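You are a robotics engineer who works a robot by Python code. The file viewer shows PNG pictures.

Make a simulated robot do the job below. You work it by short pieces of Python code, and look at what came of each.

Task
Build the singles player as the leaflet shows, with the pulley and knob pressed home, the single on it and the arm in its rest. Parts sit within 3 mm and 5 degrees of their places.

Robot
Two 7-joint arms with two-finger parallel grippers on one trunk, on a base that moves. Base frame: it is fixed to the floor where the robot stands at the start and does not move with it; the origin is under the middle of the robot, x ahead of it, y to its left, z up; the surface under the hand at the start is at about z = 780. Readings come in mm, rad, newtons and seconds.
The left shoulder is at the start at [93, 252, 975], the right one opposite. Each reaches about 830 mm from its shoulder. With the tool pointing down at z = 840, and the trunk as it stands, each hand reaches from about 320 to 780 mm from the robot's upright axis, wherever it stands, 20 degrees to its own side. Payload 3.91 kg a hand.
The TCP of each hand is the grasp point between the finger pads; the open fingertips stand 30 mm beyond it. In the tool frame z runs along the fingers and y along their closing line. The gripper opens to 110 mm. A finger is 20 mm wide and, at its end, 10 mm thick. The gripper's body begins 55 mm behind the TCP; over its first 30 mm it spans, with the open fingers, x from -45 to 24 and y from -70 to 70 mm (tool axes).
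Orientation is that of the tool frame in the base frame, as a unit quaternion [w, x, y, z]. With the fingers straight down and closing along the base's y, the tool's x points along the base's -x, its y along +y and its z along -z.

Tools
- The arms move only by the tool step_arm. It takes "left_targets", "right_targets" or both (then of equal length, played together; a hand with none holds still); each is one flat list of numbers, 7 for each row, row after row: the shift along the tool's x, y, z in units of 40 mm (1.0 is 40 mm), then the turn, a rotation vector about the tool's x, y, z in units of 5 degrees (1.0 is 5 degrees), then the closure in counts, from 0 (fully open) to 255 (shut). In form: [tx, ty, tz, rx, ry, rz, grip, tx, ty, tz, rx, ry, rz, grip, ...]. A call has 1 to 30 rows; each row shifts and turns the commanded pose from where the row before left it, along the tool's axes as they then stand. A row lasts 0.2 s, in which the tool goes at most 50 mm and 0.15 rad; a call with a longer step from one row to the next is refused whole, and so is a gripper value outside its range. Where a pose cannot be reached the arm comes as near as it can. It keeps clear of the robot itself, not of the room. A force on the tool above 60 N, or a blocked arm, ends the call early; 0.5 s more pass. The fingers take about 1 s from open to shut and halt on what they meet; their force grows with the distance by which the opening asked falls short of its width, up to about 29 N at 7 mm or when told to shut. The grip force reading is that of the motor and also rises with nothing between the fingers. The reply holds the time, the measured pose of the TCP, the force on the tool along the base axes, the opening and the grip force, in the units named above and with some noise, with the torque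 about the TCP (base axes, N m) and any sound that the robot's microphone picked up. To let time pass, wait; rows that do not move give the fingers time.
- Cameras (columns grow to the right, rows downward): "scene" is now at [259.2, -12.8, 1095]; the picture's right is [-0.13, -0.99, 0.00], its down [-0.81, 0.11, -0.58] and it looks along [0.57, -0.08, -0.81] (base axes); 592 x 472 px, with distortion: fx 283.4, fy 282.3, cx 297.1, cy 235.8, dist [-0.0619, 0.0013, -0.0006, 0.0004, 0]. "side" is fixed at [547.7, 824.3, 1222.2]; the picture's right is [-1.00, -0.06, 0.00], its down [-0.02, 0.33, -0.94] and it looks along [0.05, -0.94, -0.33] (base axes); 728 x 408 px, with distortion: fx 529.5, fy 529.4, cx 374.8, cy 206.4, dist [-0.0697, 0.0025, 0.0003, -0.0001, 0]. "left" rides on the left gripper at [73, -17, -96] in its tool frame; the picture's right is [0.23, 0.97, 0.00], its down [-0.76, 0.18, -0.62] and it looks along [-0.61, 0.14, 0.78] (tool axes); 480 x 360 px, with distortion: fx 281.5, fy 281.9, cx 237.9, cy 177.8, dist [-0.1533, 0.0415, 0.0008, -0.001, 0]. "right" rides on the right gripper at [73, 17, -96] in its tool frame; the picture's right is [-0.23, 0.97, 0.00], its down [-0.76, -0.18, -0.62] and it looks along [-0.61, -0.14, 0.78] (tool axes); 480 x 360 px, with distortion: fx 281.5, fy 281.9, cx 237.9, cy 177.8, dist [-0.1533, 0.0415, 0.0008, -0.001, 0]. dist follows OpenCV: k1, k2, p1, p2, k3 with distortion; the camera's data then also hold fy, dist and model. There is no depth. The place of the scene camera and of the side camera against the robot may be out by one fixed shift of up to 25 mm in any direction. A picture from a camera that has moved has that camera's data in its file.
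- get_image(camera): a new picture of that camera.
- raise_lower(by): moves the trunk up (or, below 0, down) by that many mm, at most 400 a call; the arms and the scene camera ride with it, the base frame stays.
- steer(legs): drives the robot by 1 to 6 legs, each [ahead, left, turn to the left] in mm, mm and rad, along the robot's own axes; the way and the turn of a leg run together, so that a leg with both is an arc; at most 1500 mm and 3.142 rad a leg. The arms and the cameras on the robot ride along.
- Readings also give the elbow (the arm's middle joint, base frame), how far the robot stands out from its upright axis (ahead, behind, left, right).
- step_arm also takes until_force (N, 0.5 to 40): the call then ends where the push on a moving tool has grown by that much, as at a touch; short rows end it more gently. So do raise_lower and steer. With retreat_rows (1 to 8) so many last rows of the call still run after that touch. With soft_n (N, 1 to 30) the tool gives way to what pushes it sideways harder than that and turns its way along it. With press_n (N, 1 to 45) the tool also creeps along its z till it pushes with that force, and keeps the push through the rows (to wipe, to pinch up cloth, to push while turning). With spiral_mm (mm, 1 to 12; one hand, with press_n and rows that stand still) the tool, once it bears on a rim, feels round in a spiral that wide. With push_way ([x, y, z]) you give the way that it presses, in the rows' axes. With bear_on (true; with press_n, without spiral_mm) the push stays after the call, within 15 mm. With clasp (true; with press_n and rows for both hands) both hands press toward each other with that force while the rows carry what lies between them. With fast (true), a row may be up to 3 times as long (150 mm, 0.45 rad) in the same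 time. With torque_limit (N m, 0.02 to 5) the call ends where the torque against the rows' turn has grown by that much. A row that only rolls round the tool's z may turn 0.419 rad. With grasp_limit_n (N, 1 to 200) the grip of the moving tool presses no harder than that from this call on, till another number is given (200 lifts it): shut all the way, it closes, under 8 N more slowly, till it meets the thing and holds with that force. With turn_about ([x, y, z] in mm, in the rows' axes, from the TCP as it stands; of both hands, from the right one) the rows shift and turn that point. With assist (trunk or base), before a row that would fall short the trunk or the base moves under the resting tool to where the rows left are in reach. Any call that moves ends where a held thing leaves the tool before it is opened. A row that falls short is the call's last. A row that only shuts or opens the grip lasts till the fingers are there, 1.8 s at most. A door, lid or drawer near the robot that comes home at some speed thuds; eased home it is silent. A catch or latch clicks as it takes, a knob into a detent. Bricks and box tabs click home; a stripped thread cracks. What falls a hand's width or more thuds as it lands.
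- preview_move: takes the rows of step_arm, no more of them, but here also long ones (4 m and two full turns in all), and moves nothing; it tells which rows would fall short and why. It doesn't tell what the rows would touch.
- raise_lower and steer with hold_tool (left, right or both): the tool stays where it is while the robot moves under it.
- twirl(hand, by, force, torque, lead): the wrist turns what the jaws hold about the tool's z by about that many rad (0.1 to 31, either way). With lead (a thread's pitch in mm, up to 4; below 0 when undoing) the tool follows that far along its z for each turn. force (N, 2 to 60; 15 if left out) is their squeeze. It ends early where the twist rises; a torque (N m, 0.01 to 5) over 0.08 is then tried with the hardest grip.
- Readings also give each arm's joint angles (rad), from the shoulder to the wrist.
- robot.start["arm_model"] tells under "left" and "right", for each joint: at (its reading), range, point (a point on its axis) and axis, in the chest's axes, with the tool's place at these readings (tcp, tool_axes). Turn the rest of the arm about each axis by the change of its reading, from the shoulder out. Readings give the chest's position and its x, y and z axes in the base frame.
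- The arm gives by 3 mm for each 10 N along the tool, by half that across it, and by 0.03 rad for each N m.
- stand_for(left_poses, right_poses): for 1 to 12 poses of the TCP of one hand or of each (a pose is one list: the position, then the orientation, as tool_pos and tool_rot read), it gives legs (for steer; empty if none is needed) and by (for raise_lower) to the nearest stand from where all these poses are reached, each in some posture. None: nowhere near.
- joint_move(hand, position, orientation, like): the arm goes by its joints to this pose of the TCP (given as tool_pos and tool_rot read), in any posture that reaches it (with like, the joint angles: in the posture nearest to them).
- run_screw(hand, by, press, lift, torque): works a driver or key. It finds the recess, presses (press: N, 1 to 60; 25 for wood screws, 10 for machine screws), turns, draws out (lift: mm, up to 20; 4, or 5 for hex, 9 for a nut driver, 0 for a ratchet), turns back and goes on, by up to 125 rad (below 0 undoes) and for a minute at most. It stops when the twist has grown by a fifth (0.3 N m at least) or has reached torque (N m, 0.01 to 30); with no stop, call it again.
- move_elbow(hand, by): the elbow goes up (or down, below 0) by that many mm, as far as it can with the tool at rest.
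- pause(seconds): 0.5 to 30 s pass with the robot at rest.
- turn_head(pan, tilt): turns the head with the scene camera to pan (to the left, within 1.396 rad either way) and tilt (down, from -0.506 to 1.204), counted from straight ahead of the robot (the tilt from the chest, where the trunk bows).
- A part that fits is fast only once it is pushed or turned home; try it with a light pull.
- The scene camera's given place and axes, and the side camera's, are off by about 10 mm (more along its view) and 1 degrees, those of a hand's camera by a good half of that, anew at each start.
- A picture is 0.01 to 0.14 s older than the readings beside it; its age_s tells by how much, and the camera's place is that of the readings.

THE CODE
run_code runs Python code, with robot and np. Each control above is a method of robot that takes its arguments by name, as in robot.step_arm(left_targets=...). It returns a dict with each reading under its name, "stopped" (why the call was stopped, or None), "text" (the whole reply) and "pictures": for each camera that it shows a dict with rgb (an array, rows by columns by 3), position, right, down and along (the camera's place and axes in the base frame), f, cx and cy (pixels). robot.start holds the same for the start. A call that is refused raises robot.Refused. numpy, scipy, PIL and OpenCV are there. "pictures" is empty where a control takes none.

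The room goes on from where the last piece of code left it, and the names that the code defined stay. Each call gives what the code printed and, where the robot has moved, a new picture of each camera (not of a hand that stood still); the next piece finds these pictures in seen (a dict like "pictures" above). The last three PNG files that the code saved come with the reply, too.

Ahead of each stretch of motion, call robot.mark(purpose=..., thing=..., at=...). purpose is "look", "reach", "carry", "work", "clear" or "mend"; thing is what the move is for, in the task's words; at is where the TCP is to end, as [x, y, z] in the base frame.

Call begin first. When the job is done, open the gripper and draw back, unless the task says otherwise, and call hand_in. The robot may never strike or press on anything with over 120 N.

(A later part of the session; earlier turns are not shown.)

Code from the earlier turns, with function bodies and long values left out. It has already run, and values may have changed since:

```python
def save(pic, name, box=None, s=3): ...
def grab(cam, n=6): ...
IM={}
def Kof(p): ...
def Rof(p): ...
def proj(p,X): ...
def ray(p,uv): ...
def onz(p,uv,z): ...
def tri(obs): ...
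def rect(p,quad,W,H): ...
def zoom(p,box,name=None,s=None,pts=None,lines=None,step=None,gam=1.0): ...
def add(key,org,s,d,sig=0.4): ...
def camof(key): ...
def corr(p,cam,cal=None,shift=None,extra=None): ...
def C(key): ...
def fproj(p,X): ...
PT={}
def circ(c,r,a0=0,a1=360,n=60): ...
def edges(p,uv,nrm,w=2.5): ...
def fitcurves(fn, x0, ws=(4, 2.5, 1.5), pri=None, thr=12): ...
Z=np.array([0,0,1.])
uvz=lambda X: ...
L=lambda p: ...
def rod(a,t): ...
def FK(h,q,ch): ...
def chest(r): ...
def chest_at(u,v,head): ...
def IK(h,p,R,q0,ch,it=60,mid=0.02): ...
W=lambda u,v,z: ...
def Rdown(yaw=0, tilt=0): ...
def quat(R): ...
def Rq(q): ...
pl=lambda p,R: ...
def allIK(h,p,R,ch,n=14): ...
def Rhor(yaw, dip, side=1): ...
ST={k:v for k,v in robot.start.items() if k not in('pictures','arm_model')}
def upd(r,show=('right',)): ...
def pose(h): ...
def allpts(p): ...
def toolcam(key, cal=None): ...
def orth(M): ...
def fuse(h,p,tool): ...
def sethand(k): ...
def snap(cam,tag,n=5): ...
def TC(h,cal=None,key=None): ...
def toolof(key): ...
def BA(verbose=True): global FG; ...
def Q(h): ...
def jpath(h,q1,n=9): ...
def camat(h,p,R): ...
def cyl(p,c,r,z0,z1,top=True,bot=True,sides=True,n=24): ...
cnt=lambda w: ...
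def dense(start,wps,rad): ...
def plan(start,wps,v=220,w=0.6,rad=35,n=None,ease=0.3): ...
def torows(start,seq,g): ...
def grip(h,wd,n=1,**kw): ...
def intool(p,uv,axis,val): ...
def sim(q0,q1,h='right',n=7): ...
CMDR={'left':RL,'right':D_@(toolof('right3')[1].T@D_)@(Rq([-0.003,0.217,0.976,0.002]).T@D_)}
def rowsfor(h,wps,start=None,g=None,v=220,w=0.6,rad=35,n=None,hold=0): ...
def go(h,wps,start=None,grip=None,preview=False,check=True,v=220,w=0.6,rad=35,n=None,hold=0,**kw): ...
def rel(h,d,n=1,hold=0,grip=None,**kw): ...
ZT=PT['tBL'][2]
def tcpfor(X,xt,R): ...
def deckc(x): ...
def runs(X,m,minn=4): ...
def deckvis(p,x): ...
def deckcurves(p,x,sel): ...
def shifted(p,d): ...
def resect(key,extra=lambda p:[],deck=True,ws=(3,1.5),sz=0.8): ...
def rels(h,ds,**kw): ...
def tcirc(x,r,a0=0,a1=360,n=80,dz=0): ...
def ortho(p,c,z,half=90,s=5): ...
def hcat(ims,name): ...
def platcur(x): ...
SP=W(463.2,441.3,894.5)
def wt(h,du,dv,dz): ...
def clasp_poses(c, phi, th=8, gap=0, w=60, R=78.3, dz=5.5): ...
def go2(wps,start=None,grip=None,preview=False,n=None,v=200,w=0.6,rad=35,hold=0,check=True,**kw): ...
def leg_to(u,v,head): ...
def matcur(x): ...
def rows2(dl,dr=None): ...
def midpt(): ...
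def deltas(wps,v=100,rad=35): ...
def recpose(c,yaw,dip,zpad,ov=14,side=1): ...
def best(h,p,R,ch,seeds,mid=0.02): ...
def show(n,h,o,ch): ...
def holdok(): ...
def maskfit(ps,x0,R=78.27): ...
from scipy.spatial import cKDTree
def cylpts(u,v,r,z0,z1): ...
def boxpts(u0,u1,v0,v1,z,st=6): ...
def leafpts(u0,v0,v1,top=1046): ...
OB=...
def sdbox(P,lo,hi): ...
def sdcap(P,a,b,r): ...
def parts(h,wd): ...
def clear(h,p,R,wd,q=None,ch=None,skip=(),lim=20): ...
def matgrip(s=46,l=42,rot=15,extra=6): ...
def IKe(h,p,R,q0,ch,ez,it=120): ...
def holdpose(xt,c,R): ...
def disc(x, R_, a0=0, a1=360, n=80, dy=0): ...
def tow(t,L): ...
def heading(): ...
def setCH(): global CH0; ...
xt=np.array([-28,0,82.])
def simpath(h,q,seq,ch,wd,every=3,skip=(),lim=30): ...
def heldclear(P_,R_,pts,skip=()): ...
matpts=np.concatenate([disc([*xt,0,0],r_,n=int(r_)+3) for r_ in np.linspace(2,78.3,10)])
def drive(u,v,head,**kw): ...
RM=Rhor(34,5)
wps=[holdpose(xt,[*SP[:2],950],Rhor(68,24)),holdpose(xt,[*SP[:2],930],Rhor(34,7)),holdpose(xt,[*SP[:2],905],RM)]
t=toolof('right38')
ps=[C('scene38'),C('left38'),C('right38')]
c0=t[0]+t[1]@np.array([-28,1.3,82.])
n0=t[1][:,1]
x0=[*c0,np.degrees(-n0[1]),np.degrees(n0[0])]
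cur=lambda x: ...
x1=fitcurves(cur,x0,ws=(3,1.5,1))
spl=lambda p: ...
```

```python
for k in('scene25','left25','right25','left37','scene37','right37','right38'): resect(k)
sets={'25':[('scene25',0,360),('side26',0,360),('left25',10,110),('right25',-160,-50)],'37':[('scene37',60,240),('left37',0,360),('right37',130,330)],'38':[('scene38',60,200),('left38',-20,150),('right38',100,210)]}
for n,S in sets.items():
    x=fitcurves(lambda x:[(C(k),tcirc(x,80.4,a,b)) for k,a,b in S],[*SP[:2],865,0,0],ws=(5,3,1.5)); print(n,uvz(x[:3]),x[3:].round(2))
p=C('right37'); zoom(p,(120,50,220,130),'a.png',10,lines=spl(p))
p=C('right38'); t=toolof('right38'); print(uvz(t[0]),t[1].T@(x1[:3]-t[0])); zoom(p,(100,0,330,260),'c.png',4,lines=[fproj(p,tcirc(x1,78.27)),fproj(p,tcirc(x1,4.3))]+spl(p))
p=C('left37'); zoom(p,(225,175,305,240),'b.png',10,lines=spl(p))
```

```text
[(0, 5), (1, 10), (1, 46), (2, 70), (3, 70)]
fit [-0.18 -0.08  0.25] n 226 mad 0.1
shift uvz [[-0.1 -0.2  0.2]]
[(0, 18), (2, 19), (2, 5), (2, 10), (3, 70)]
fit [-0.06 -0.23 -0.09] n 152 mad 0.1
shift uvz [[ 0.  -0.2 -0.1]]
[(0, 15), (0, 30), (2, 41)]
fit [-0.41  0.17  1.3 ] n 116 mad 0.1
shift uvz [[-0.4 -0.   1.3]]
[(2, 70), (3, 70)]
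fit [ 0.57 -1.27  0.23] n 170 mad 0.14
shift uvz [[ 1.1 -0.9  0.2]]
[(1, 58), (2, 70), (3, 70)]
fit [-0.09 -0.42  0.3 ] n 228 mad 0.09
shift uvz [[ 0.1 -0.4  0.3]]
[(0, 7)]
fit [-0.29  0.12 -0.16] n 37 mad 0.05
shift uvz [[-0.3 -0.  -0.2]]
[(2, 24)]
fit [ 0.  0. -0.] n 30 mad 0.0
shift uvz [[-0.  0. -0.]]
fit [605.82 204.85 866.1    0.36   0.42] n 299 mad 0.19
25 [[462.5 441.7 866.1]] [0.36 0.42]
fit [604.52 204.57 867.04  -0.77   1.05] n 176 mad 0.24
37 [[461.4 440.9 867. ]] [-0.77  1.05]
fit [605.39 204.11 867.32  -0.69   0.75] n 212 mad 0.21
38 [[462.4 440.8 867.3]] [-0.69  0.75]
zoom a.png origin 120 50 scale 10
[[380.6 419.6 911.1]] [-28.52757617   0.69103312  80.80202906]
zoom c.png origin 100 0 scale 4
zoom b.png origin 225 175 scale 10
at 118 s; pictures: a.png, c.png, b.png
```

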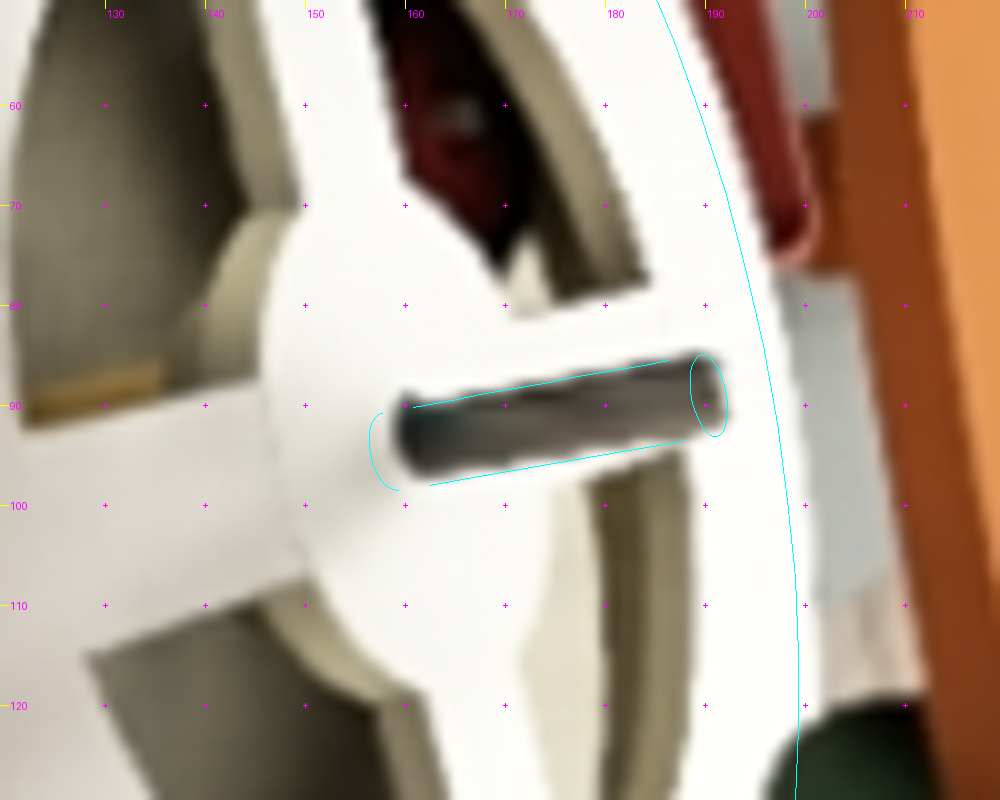

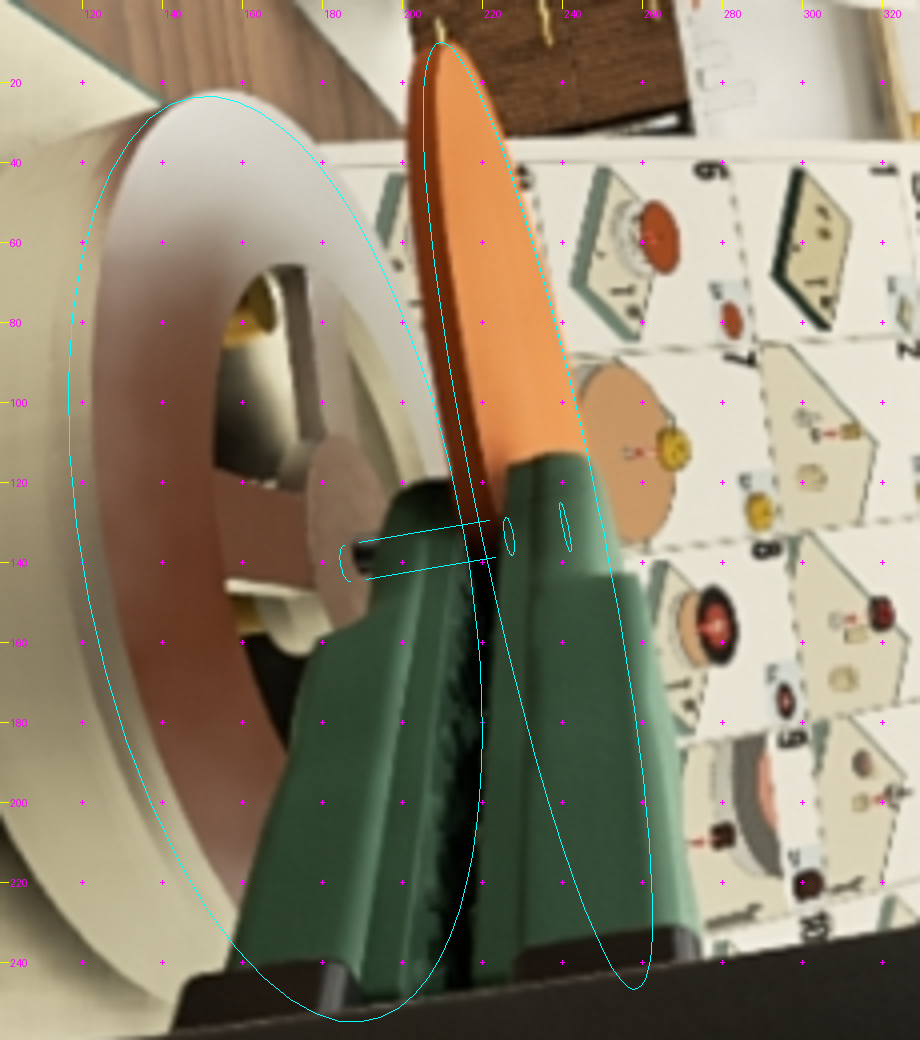

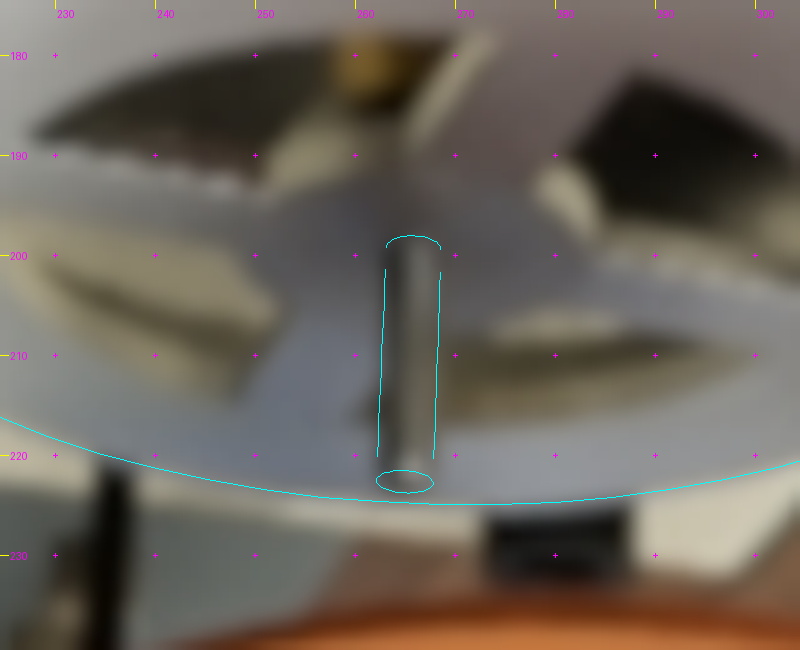

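```python
ZP=866.
dn=wt('right',0,0,-1)
r=rels('right',[wt('right',-0.3,-0.2,-2.5)]+[dn*2]*5+[dn*3.6]*3,until_force=2.5)
for c in('scene','right','left'): snap(c,39)
hcat([zoom(IM['right39'],(130,0,330,260),None,3),zoom(IM['scene39'],(170,180,300,290),None,6)],'a.png')
```

```text
t 120.4 stopped: None {"right joints allow a turn about the tool's z of": [1.571, -6.283]}
  right uvz [379.5 418.8 888. ] q [0.438, 0.478, 0.562, 0.514] F [-0.1 -0.5 -0.3] T [0.0, -0.01, 0.03] w 3.3 gf 29.2 j [1.031, 0.475, -1.08, 2.196, -0.412, -0.873, 2.578]
zoom None origin 130 0 scale 3
zoom None origin 170 180 scale 6
at 120 s; pictures: scene, right, side, a.png
```

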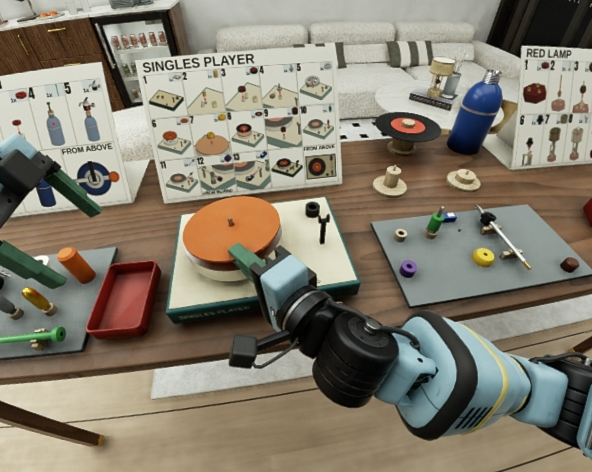

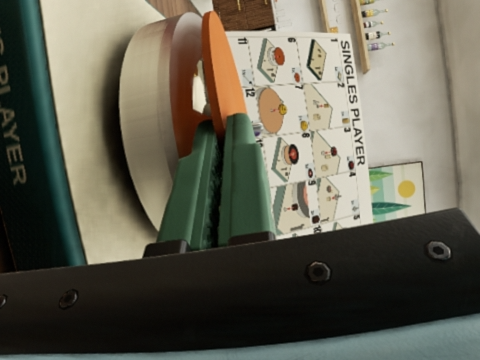

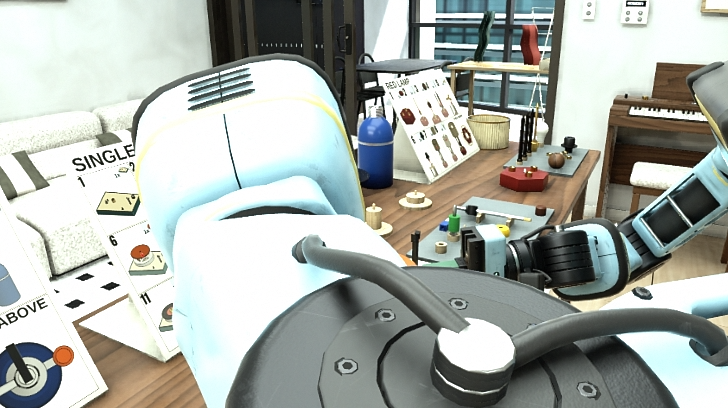

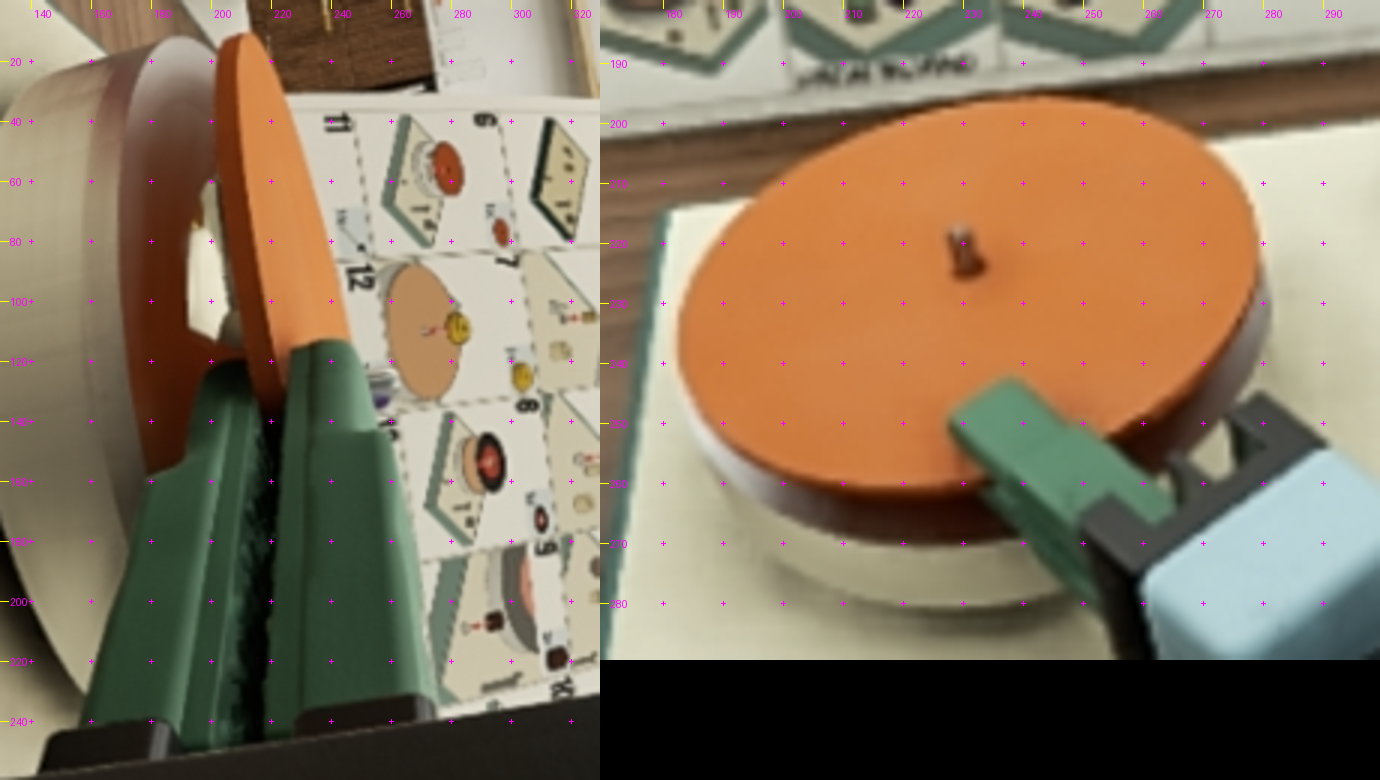

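```python
p0=toolof('right39')[0]; out=p0-48*RM[:,2]+10*RM[:,0]
robot.mark(purpose='clear',thing='mat',at=out.tolist())
r=grip('right',12.5)
r=go('right',[(out,RM)],start=p0,v=45)
for c in('scene','right','left'): snap(c,40)
resect('scene40'); resect('left40')
x1=fitcurves(lambda x:[(C(k),tcirc(x,78.27)) for k in('scene40','left40')],[*SP[:2],870,0,0],ws=(2,1.5,1)); print(uvz(x1[:3]))
hcat([zoom(IM['right40'],(130,0,330,260),None,3),zoom(IM['scene40'],(170,180,300,290),None,6)],'a.png')
ks=['right3','scene0','right2','scene26','right26']
xa=fitcurves(lambda x:sum([[(C(k),circ(x[:3],x[3]))]+cyl(C(k),x,x[4],ZT,ZT+5,top=False,sides=False) for k in ks],[]),[*PT['adap'],15,18.5],ws=(3,2,1.5)); print(uvz(xa[:3]))
RA=Rdown(-52); ga=tcpfor([*xa[:2],ZT],(0,-0.5,31.5),RA)
wps=[(W(370,230,965),Rhor(36,55)),(ga+90*Z,RA),(ga+40*Z,RA)]
go('right',wps,start=out,preview=True,rad=60)
simpath('right',Q('right'),plan(pose('right'),wps,rad=60),chest(ST),52,3,lim=50)
p=C('side0'); zoom(p,(480,210,520,245),'b.png',22,lines=[fproj(p,circ(xa[:3],xa[3]))]+[fproj(p,circ([*xa[:2],z],xa[4],0,180)) for z in(ZT,ZT+8)])
```

```text
t 121.0 stopped: None {'left_mean force': [0.1, 0.0, 0.13], 'right_mean force': [0.22, -0.32, -0.8], "right joints allow a turn about the tool's z of": [1.571, -6.283]}
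  right uvz [379.5 418.9 888.1] q [0.438, 0.478, 0.562, 0.514] F [-0.2 -0.1  0.2] T [-0.01, 0.03, 0.0] w 12.2 gf 0.4 j [1.033, 0.475, -1.08, 2.196, -0.412, -0.873, 2.578]
t 123.1 stopped: None {"right joints allow a turn about the tool's z of": [1.571, -6.283]}
  right uvz [332.4 401.2 893.1] q [0.438, 0.478, 0.562, 0.514] F [ 0.7 -0.   0.2] T [0.01, 0.0, 0.03] w 12.2 gf 0.1 j [0.935, 0.536, -1.094, 2.347, -0.476, -0.934, 2.562]
[(1, 68), (2, 17), (2, 31), (3, 70)]
fit [-0.06 -0.65  0.14] n 214 mad 0.1
shift uvz [[ 0.2 -0.6  0.1]]
[(2, 70), (3, 6), (3, 8), (3, 6), (3, 6)]
fit [ 0.37 -1.56  0.31] n 126 mad 0.19
shift uvz [[ 1.  -1.3  0.3]]
fit [606.3  203.86 868.84   0.28  -0.09] n 147 mad 0.2
[[463.3 441.  868.8]]
zoom None origin 130 0 scale 3
zoom None origin 170 180 scale 6
fit [ 354.76 -168.7   803.44   15.18   18.3 ] n 408 mad 0.2
[[392.8  -3.  803.4]]
17 rows: every row is in reach
   0 [ 0.95  0.55 -1.09  2.37 -0.44 -0.96  2.55] 0.0 0.14 elbow [117.   5. 816.] wrist [177. 291. 915.]
        [(27.6, 'deck', 'tip-'), (28.0, 'platter', 'tip-')]
   3 [ 1.16  0.71 -1.    2.5   0.12 -1.19  2.45] 0.0 0.02 elbow [157. -41. 876.] wrist [200. 244. 987.]
        [(33.2, 'kshaft', 'tip-'), (44.5, 'deck', 'tip-')]
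   6 [ 1.43  0.89 -0.86  2.46  0.82 -1.36  2.33] 0.0 0.05 elbow [179. -85. 956.] wrist [ 244.  193. 1072.]
        []
   9 [ 1.57  1.04 -0.81  2.27  1.3  -1.52  2.06] 0.0 0.25 elbow [ 162. -118. 1006.] wrist [ 301.  132. 1121.]
        []
   12 [ 1.58  1.18 -0.84  1.99  1.46 -1.69  1.69] 0.0 0.31 elbow [ 130. -143. 1026.] wrist [ 361.   43. 1112.]
        []
   15 [ 1.52  1.2  -0.92  1.81  1.39 -1.71  1.49] 0.0 0.3 elbow [ 122. -146. 1019.] wrist [ 393.   -3. 1056.]
        [(31.6, 'tonearm', 'tip-'), (32.9, 'adap', 'tip-'), (45.1, 'pillar', 'fin+')]
   16 [ 1.5   1.2  -0.92  1.81  1.38 -1.69  1.49] 0.0 0.31 elbow [ 121. -146. 1017.] wrist [ 393.   -3. 1049.]
        [(24.9, 'tonearm', 'tip-'), (26.0, 'adap', 'tip-'), (41.5, 'tray', 'tip+')]
zoom b.png origin 480 210 scale 22
at 123 s; pictures: scene, right, side, a.png, b.png
```

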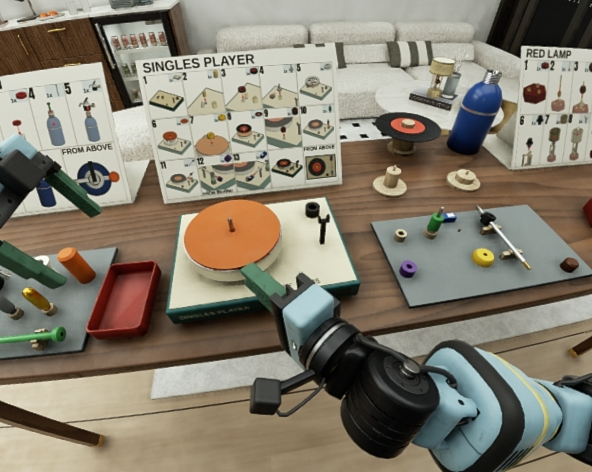

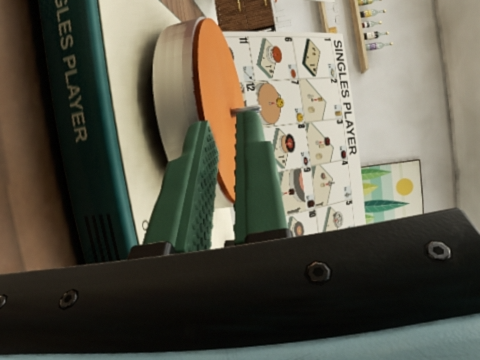

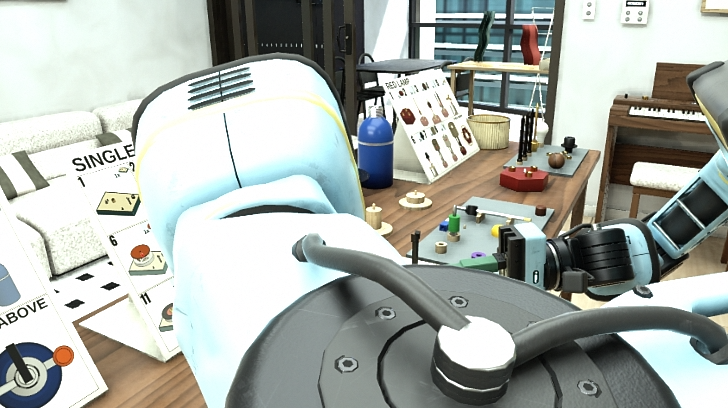

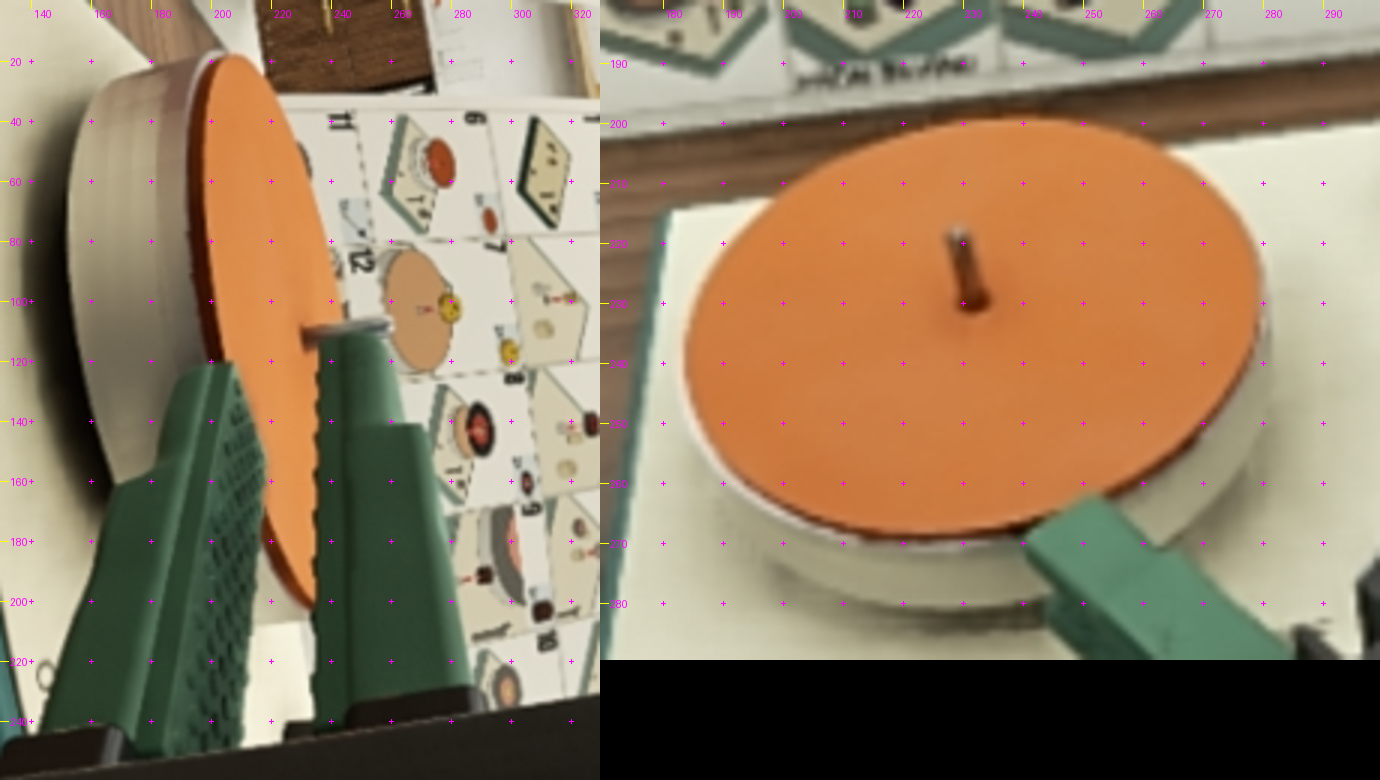

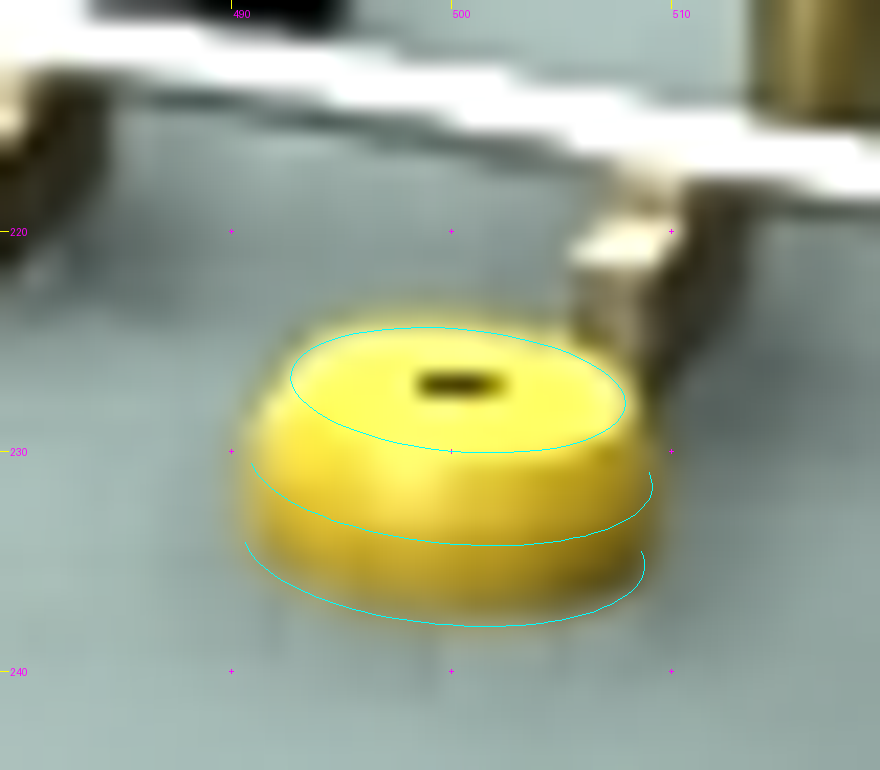

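```python
OB['platter']=cylpts(463.2,441.3,80.4,838,869.5)
robot.mark(purpose='reach',thing='adapter',at=ga.tolist())
r=go('right',wps,start=out,rad=60,grip=lambda i,n,s:12.5 if i<4 else 52); print(uvz(ST['right_elbow']))
p=snap('right',41); t=toolof('right41'); print(uvz(t[0]))
x1=fitcurves(lambda x:[(p,circ([x[0],x[1],xa[2]],x[2]))],[*xa[:2],xa[3]],ws=(4,2,1.5)); print(uvz([*x1[:2],xa[2]]))
zoom(p,(0,0,480,270),'a.png',3,pts=allpts(p),lines=[fproj(p,circ([*x1[:2],xa[2]],x1[2]))])
```

```text
t 126.9 stopped: None {"right joints allow a turn about the tool's z of": [1.571, -4.363]}
  right uvz [394.9  -2.  859.4] q [0.0, 0.622, 0.783, 0.0] F [-0.6 -0.3  0.2] T [-0.01, 0.0, 0.0] w 52.1 gf 0.1 j [1.487, 1.187, -0.892, 1.806, 1.374, -1.709, 1.489]
[[ 123.8 -145.8 1015.4]]
[[394.8  -2.2 859.2]]
fit [ 355.53 -168.46   14.99] n 56 mad 0.09
[[393.4  -2.4 803.4]]
zoom a.png origin 0 0 scale 3
at 127 s; pictures: scene, right, side, a.png
```

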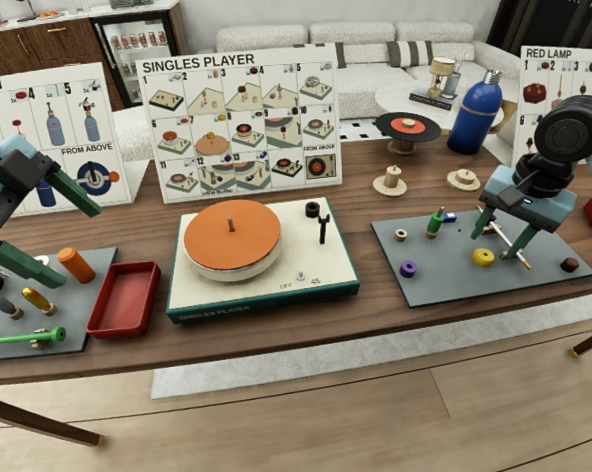

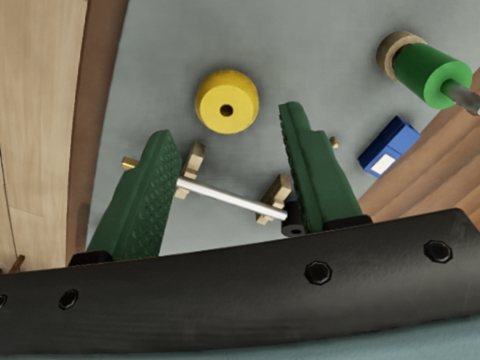

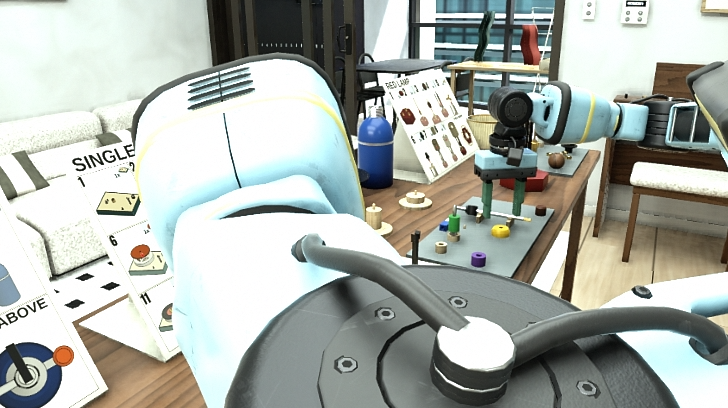

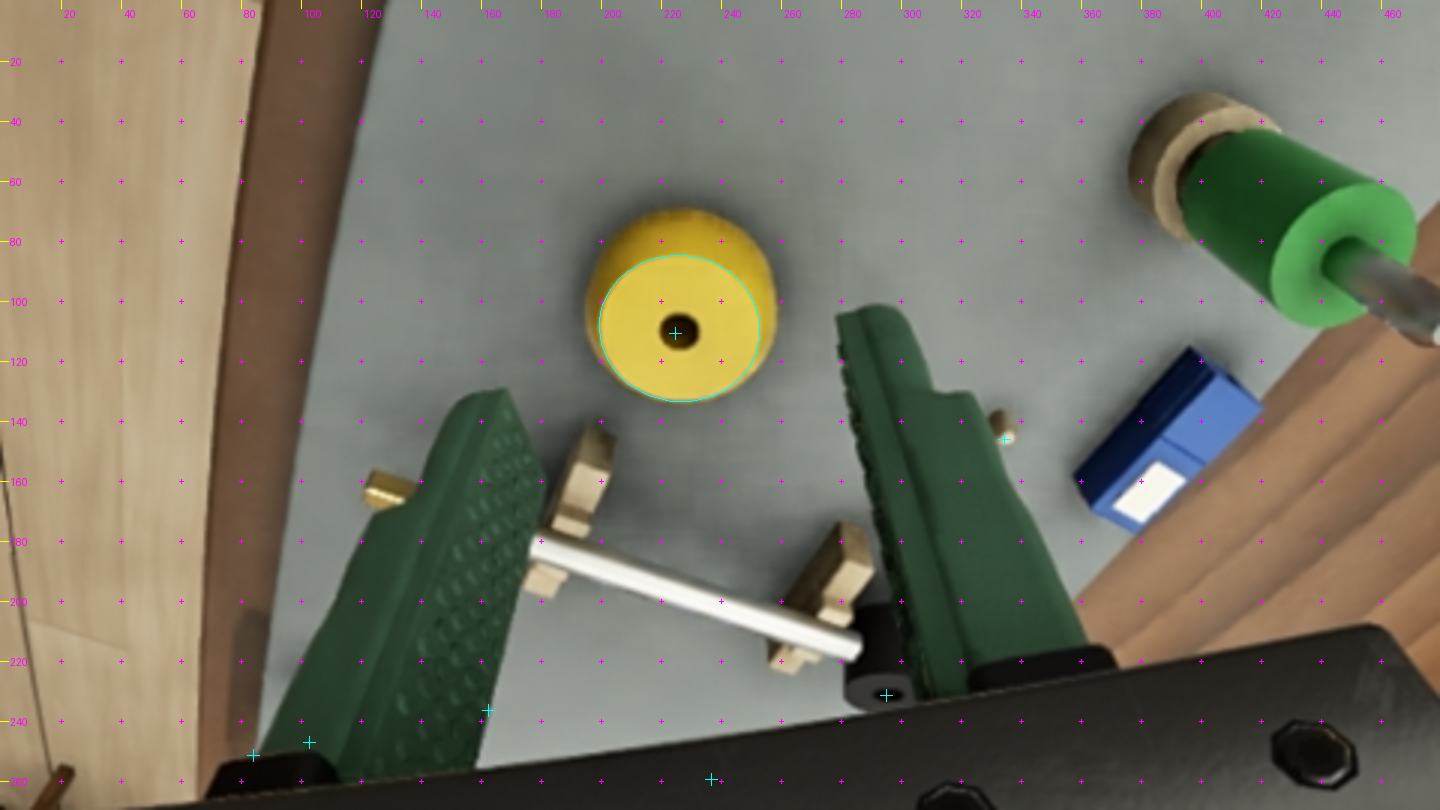

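```python
ga=tcpfor([*x1[:2],ZT],(0,-0.5,32),RA)
e=onz(p,[(196,142),(205,145)],ZT); L=(e-ga)@RA; print(uvz(e),L.round(1)); assert (L[:,0]<-13).all()
robot.mark(purpose='reach',thing='adapter',at=ga.tolist())
r=go('right',[(ga,RA)],start=t[0],v=90,grip=48)
r=grip('right',0)
p=snap('right',42); T=TC('right',key='right42'); t=toolof('right42'); print(uvz(t[0]))
xA=fitcurves(lambda x:[(T,tcirc(x,15.0))],[0,-.5,16,0,0],ws=(5,3,1.5))
zoom(T,(150,80,300,200),'a.png',6,lines=[fproj(T,tcirc(xA,15))])
hov=tcpfor(SP+8*Z,(xA[0],xA[1],32),RA)
wps=[(np.r_[t[0][:2],900],RA),(W(420,170,960),RA),(np.r_[hov[:2],965],RA),(hov,RA)]
go('right',wps,start=t[0],preview=True,rad=45)
```

```text
[[386.7 -39.4 787.6]
 [393.1 -39.2 787.6]] [[-25.  -28.6  32. ]
 [-28.7 -23.4  32. ]]
t 128.4 stopped: None {"right joints allow a turn about the tool's z of": [1.571, -4.363]}
  right uvz [393.3  -1.5 820.9] q [0.0, 0.622, 0.783, 0.0] F [-0.1  0.5  0.6] T [0.02, -0.01, 0.0] w 48.4 gf 0.0 j [1.442, 1.183, -0.953, 1.785, 1.335, -1.609, 1.482]
t 129.3 stopped: None {'left_mean force': [-0.18, -0.07, 0.11], 'right_mean force': [0.11, -0.22, 0.05], "right joints allow a turn about the tool's z of": [1.571, -4.363]}
  right uvz [393.2  -1.7 821. ] q [0.0, 0.622, 0.783, 0.0] F [-0.2  0.1 -0.3] T [0.04, -0.01, 0.0] w 35.9 gf 28.6 j [1.442, 1.185, -0.953, 1.785, 1.335, -1.609, 1.482]
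[[393.9  -1.8 820.8]]
fit [ 0.25 -0.1  16.46  0.04  0.45] n 69 mad 0.1
zoom a.png origin 150 80 scale 6
16 rows: every row is in reach
at 129 s; pictures: scene, right, side, a.png
```

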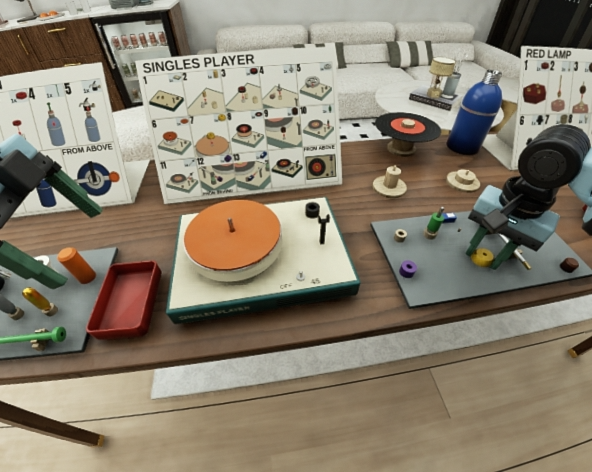

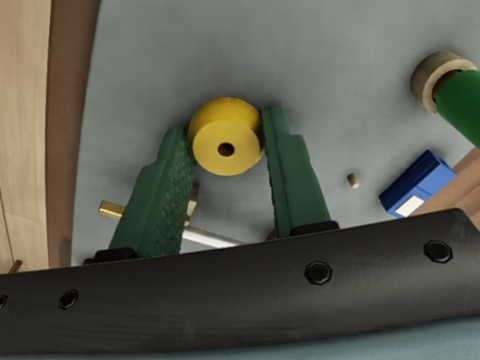

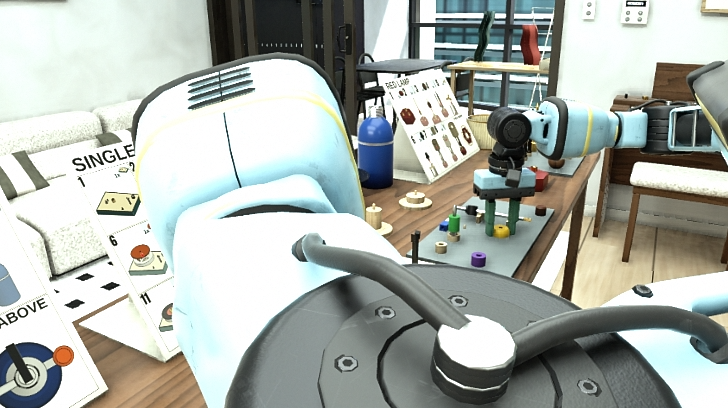

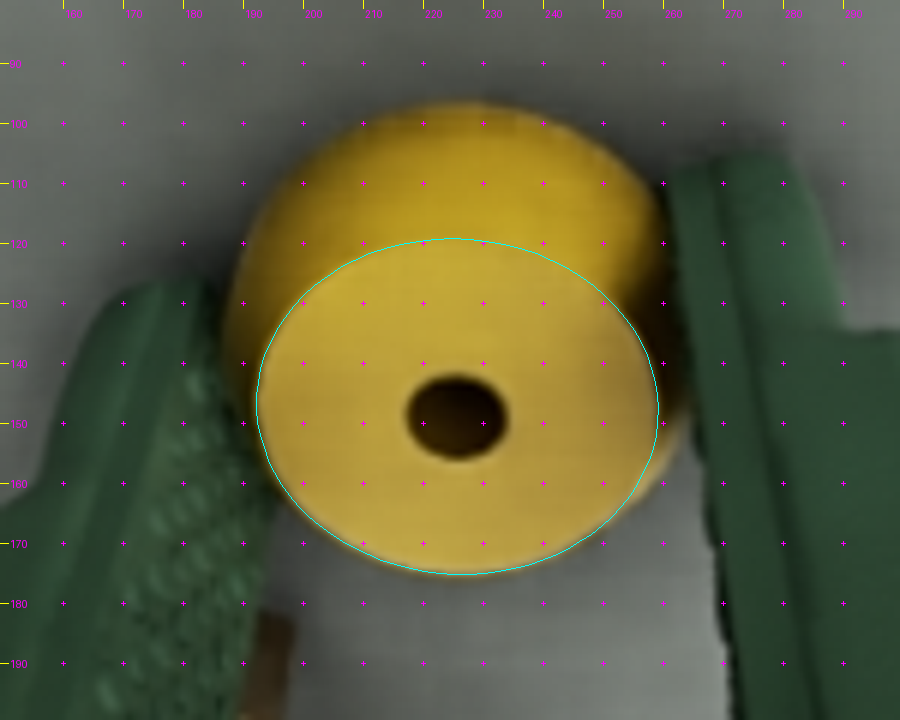

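```python
robot.mark(purpose='carry',thing='adapter',at=(hov-33*Z).tolist())
r=go('right',wps,start=t[0],rad=45)
for c in('scene','right','left'): snap(c,43)
resect('scene43'); resect('left43')
MT=W(463.3,441.0,869)
resect('right43',lambda p:[(p,circ(MT,78.27,-10,60)),(p,circ(MT,78.27,150,200))]); t=toolof('right43'); T=TC('right',key='right43')
xA=fitcurves(lambda x:[(T,tcirc(x,15.0))],xA,ws=(3,1.5)); c=t[0]+t[1]@xA[:3]; print('tool',uvz(t[0]),'adapter top',uvz(c),'spindle',uvz(SP))
ims=[]
for k,box in(('scene43',(205,185,255,245)),('left43',(240,190,290,250))):
    p=C(k); ims.append(zoom(p,box,None,12,lines=[fproj(p,circ(c,15)),fproj(p,circ(c-16*Z,18.3))]+[fproj(p,o) for _,o in cyl(p,SP,3.3,869,894.5)]))
hcat(ims,'a.png'); p=C('right43'); zoom(p,(0,0,480,270),'b.png',3,lines=[fproj(p,circ(MT,78.27))]+[fproj(p,o) for _,o in cyl(p,SP,3.3,869,894.5)])
```

```text
t 133.1 stopped: None {"right joints allow a turn about the tool's z of": [0.873, -5.061]}
  right uvz [461.3 441.5 933.5] q [0.0, 0.622, 0.783, 0.0] F [-0.4  0.3  0.8] T [-0.04, 0.01, 0.02] w 35.9 gf 29.0 j [2.091, 0.059, -1.41, 1.166, 1.489, -1.712, 2.059]
[(1, 63), (2, 70), (3, 70)]
fit [-0.02 -0.59  0.3 ] n 233 mad 0.1
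shift uvz [[ 0.2 -0.5  0.3]]
[(2, 70), (3, 7), (3, 7)]
fit [ 0.14 -1.24  0.39] n 114 mad 0.12
shift uvz [[ 0.7 -1.1  0.4]]
[(0, 22), (0, 4), (2, 49)]
fit [-0.28  0.11  0.71] n 212 mad 0.11
shift uvz [[-0.3 -0.   0.7]]
fit [ 0.14 -0.14 16.67  0.2   0.59] n 67 mad 0.1
tool [[461.  441.1 933.9]] adapter top [[460.8 441.1 917.3]] spindle [[463.2 441.3 894.5]]
zoom None origin 205 185 scale 12
zoom None origin 240 190 scale 12
zoom b.png origin 0 0 scale 3
at 133 s; pictures: scene, right, side, a.png, b.png
```

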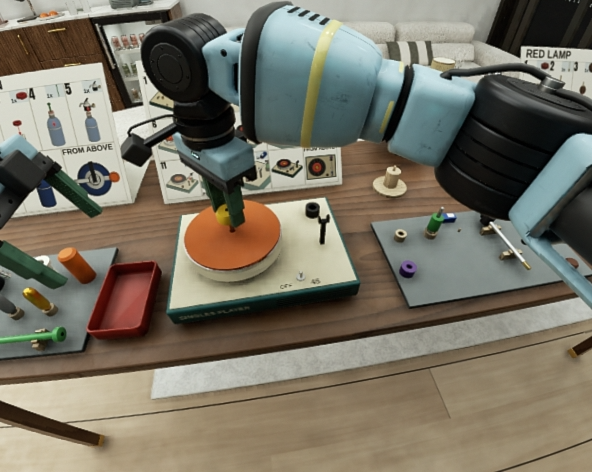

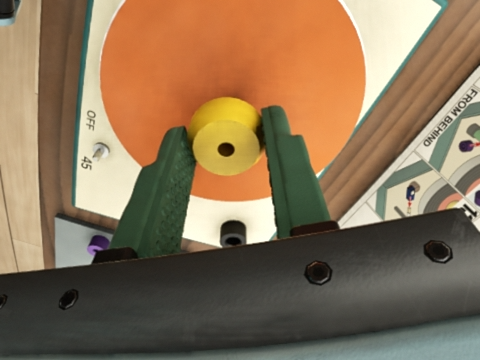

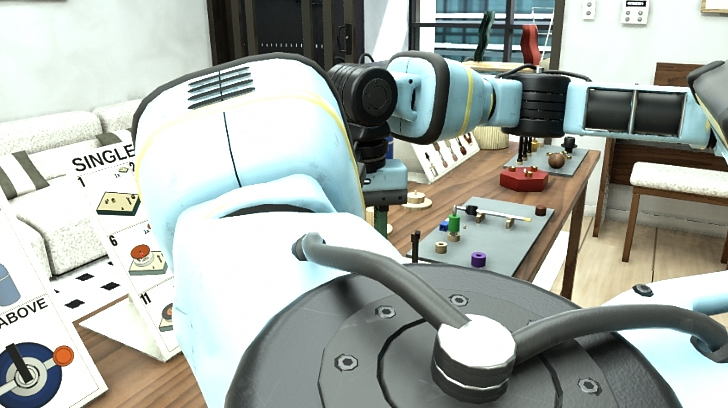

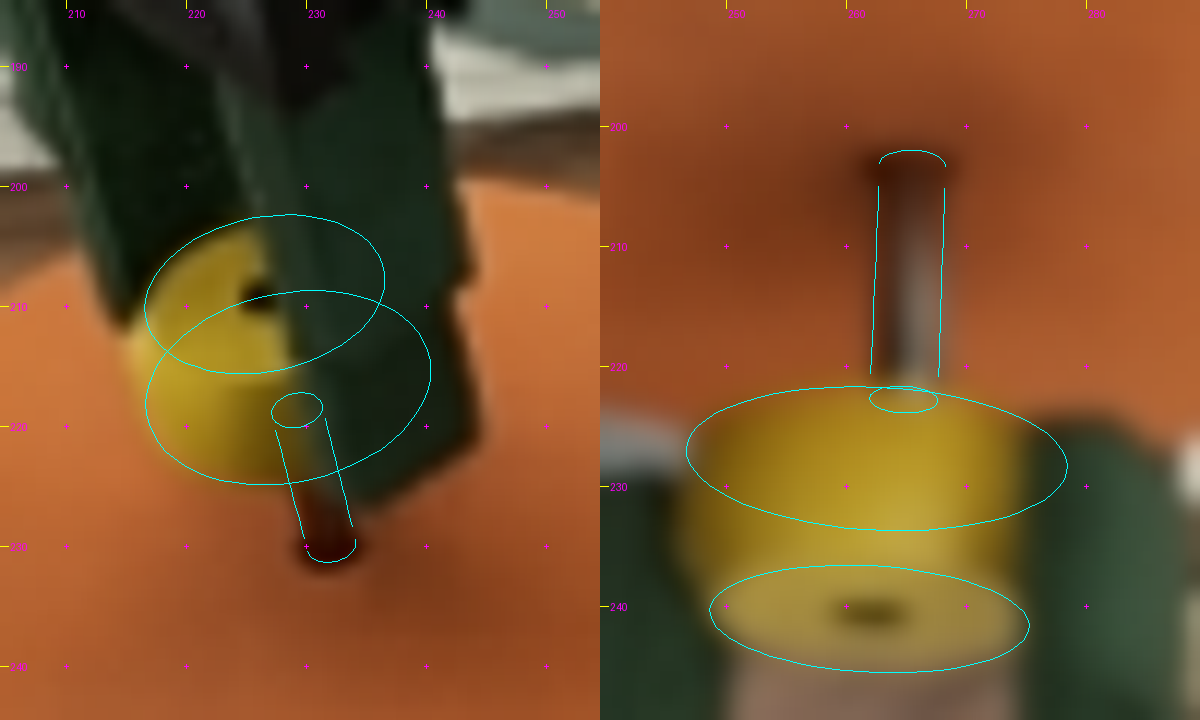

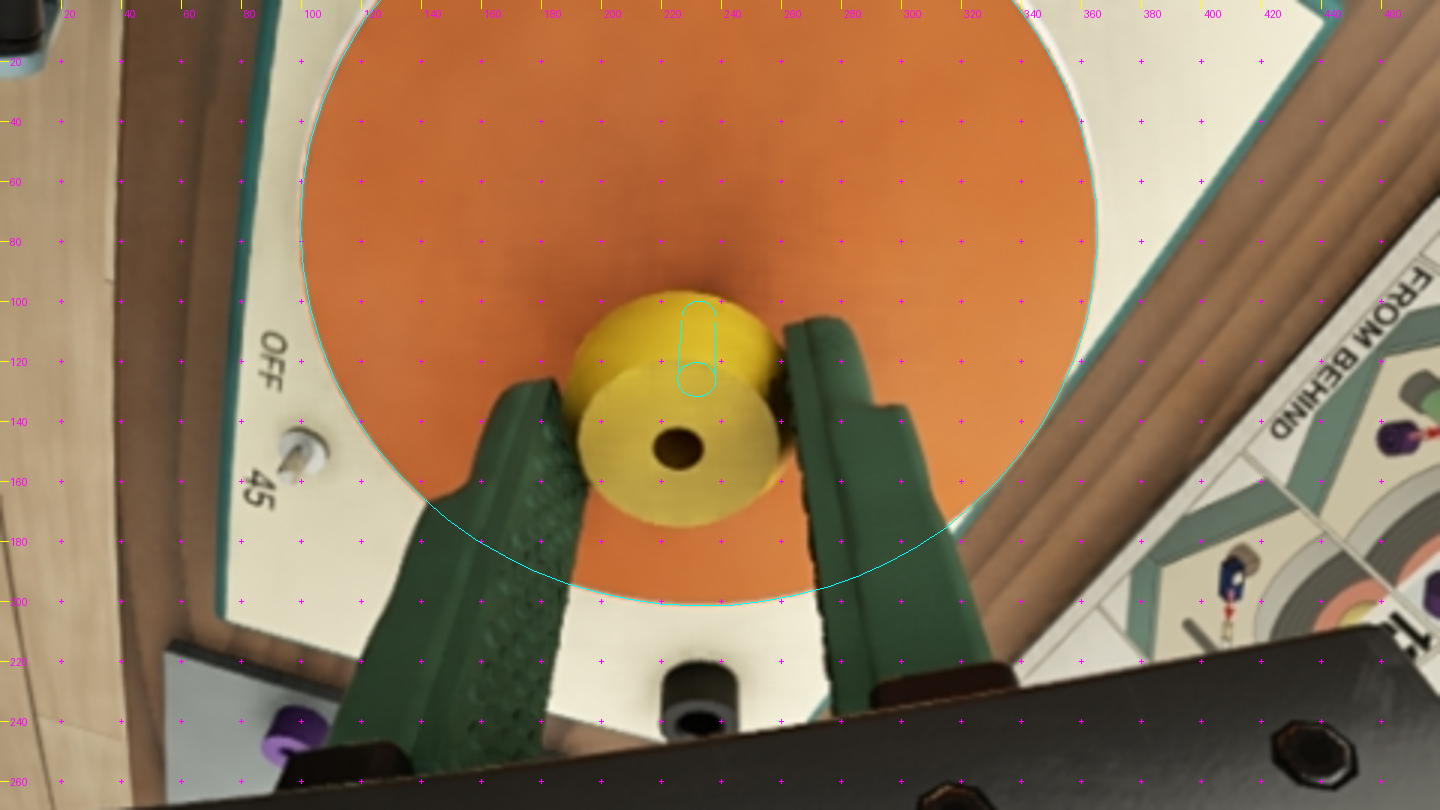

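```python
r=rels('right',[wt('right',2.4,0.1,-1.5),(0,0,2),(0,0,2),(0,0,2),(0,0,2.5)]+[(0,0,4)]*5+[(0,0,1.5)]*5,until_force=4.5)
if pose('right')[0][2]>920:
    robot.mark(purpose='work',thing='adapter',at=(hov-33*Z).tolist())
    r=rel('right',(0,0,0),1,hold=3,press_n=5,spiral_mm=2)
for c in('scene','right','left'): snap(c,44)
hcat([zoom(IM['right44'],(150,80,300,200),None,5),zoom(IM['left44'],(235,180,295,245),None,9)],'a.png')
```

```text
t 136.5 stopped: stopped in row 15 (right hand): the force on the tool changed by as much as was asked; the commanded pose now lies on the row's line, as far along as the tool got {"right joints allow a turn about the tool's z of": [0.873, -5.061], 'stopped in row 15 (right hand)': "the force on the tool changed by as much as was asked; the commanded pose now lies on the row's line, as far along as the tool got"}
  right uvz [462.9 442.2 900.8] q [0.0, 0.622, 0.783, 0.0] F [ 0.5 -0.1  0.7] T [0.02, 0.02, 0.0] w 35.9 gf 28.6 j [2.053, 0.059, -1.449, 1.157, 1.468, -1.658, 2.051]
zoom None origin 150 80 scale 5
zoom None origin 235 180 scale 9
at 137 s; pictures: scene, right, side, a.png
```

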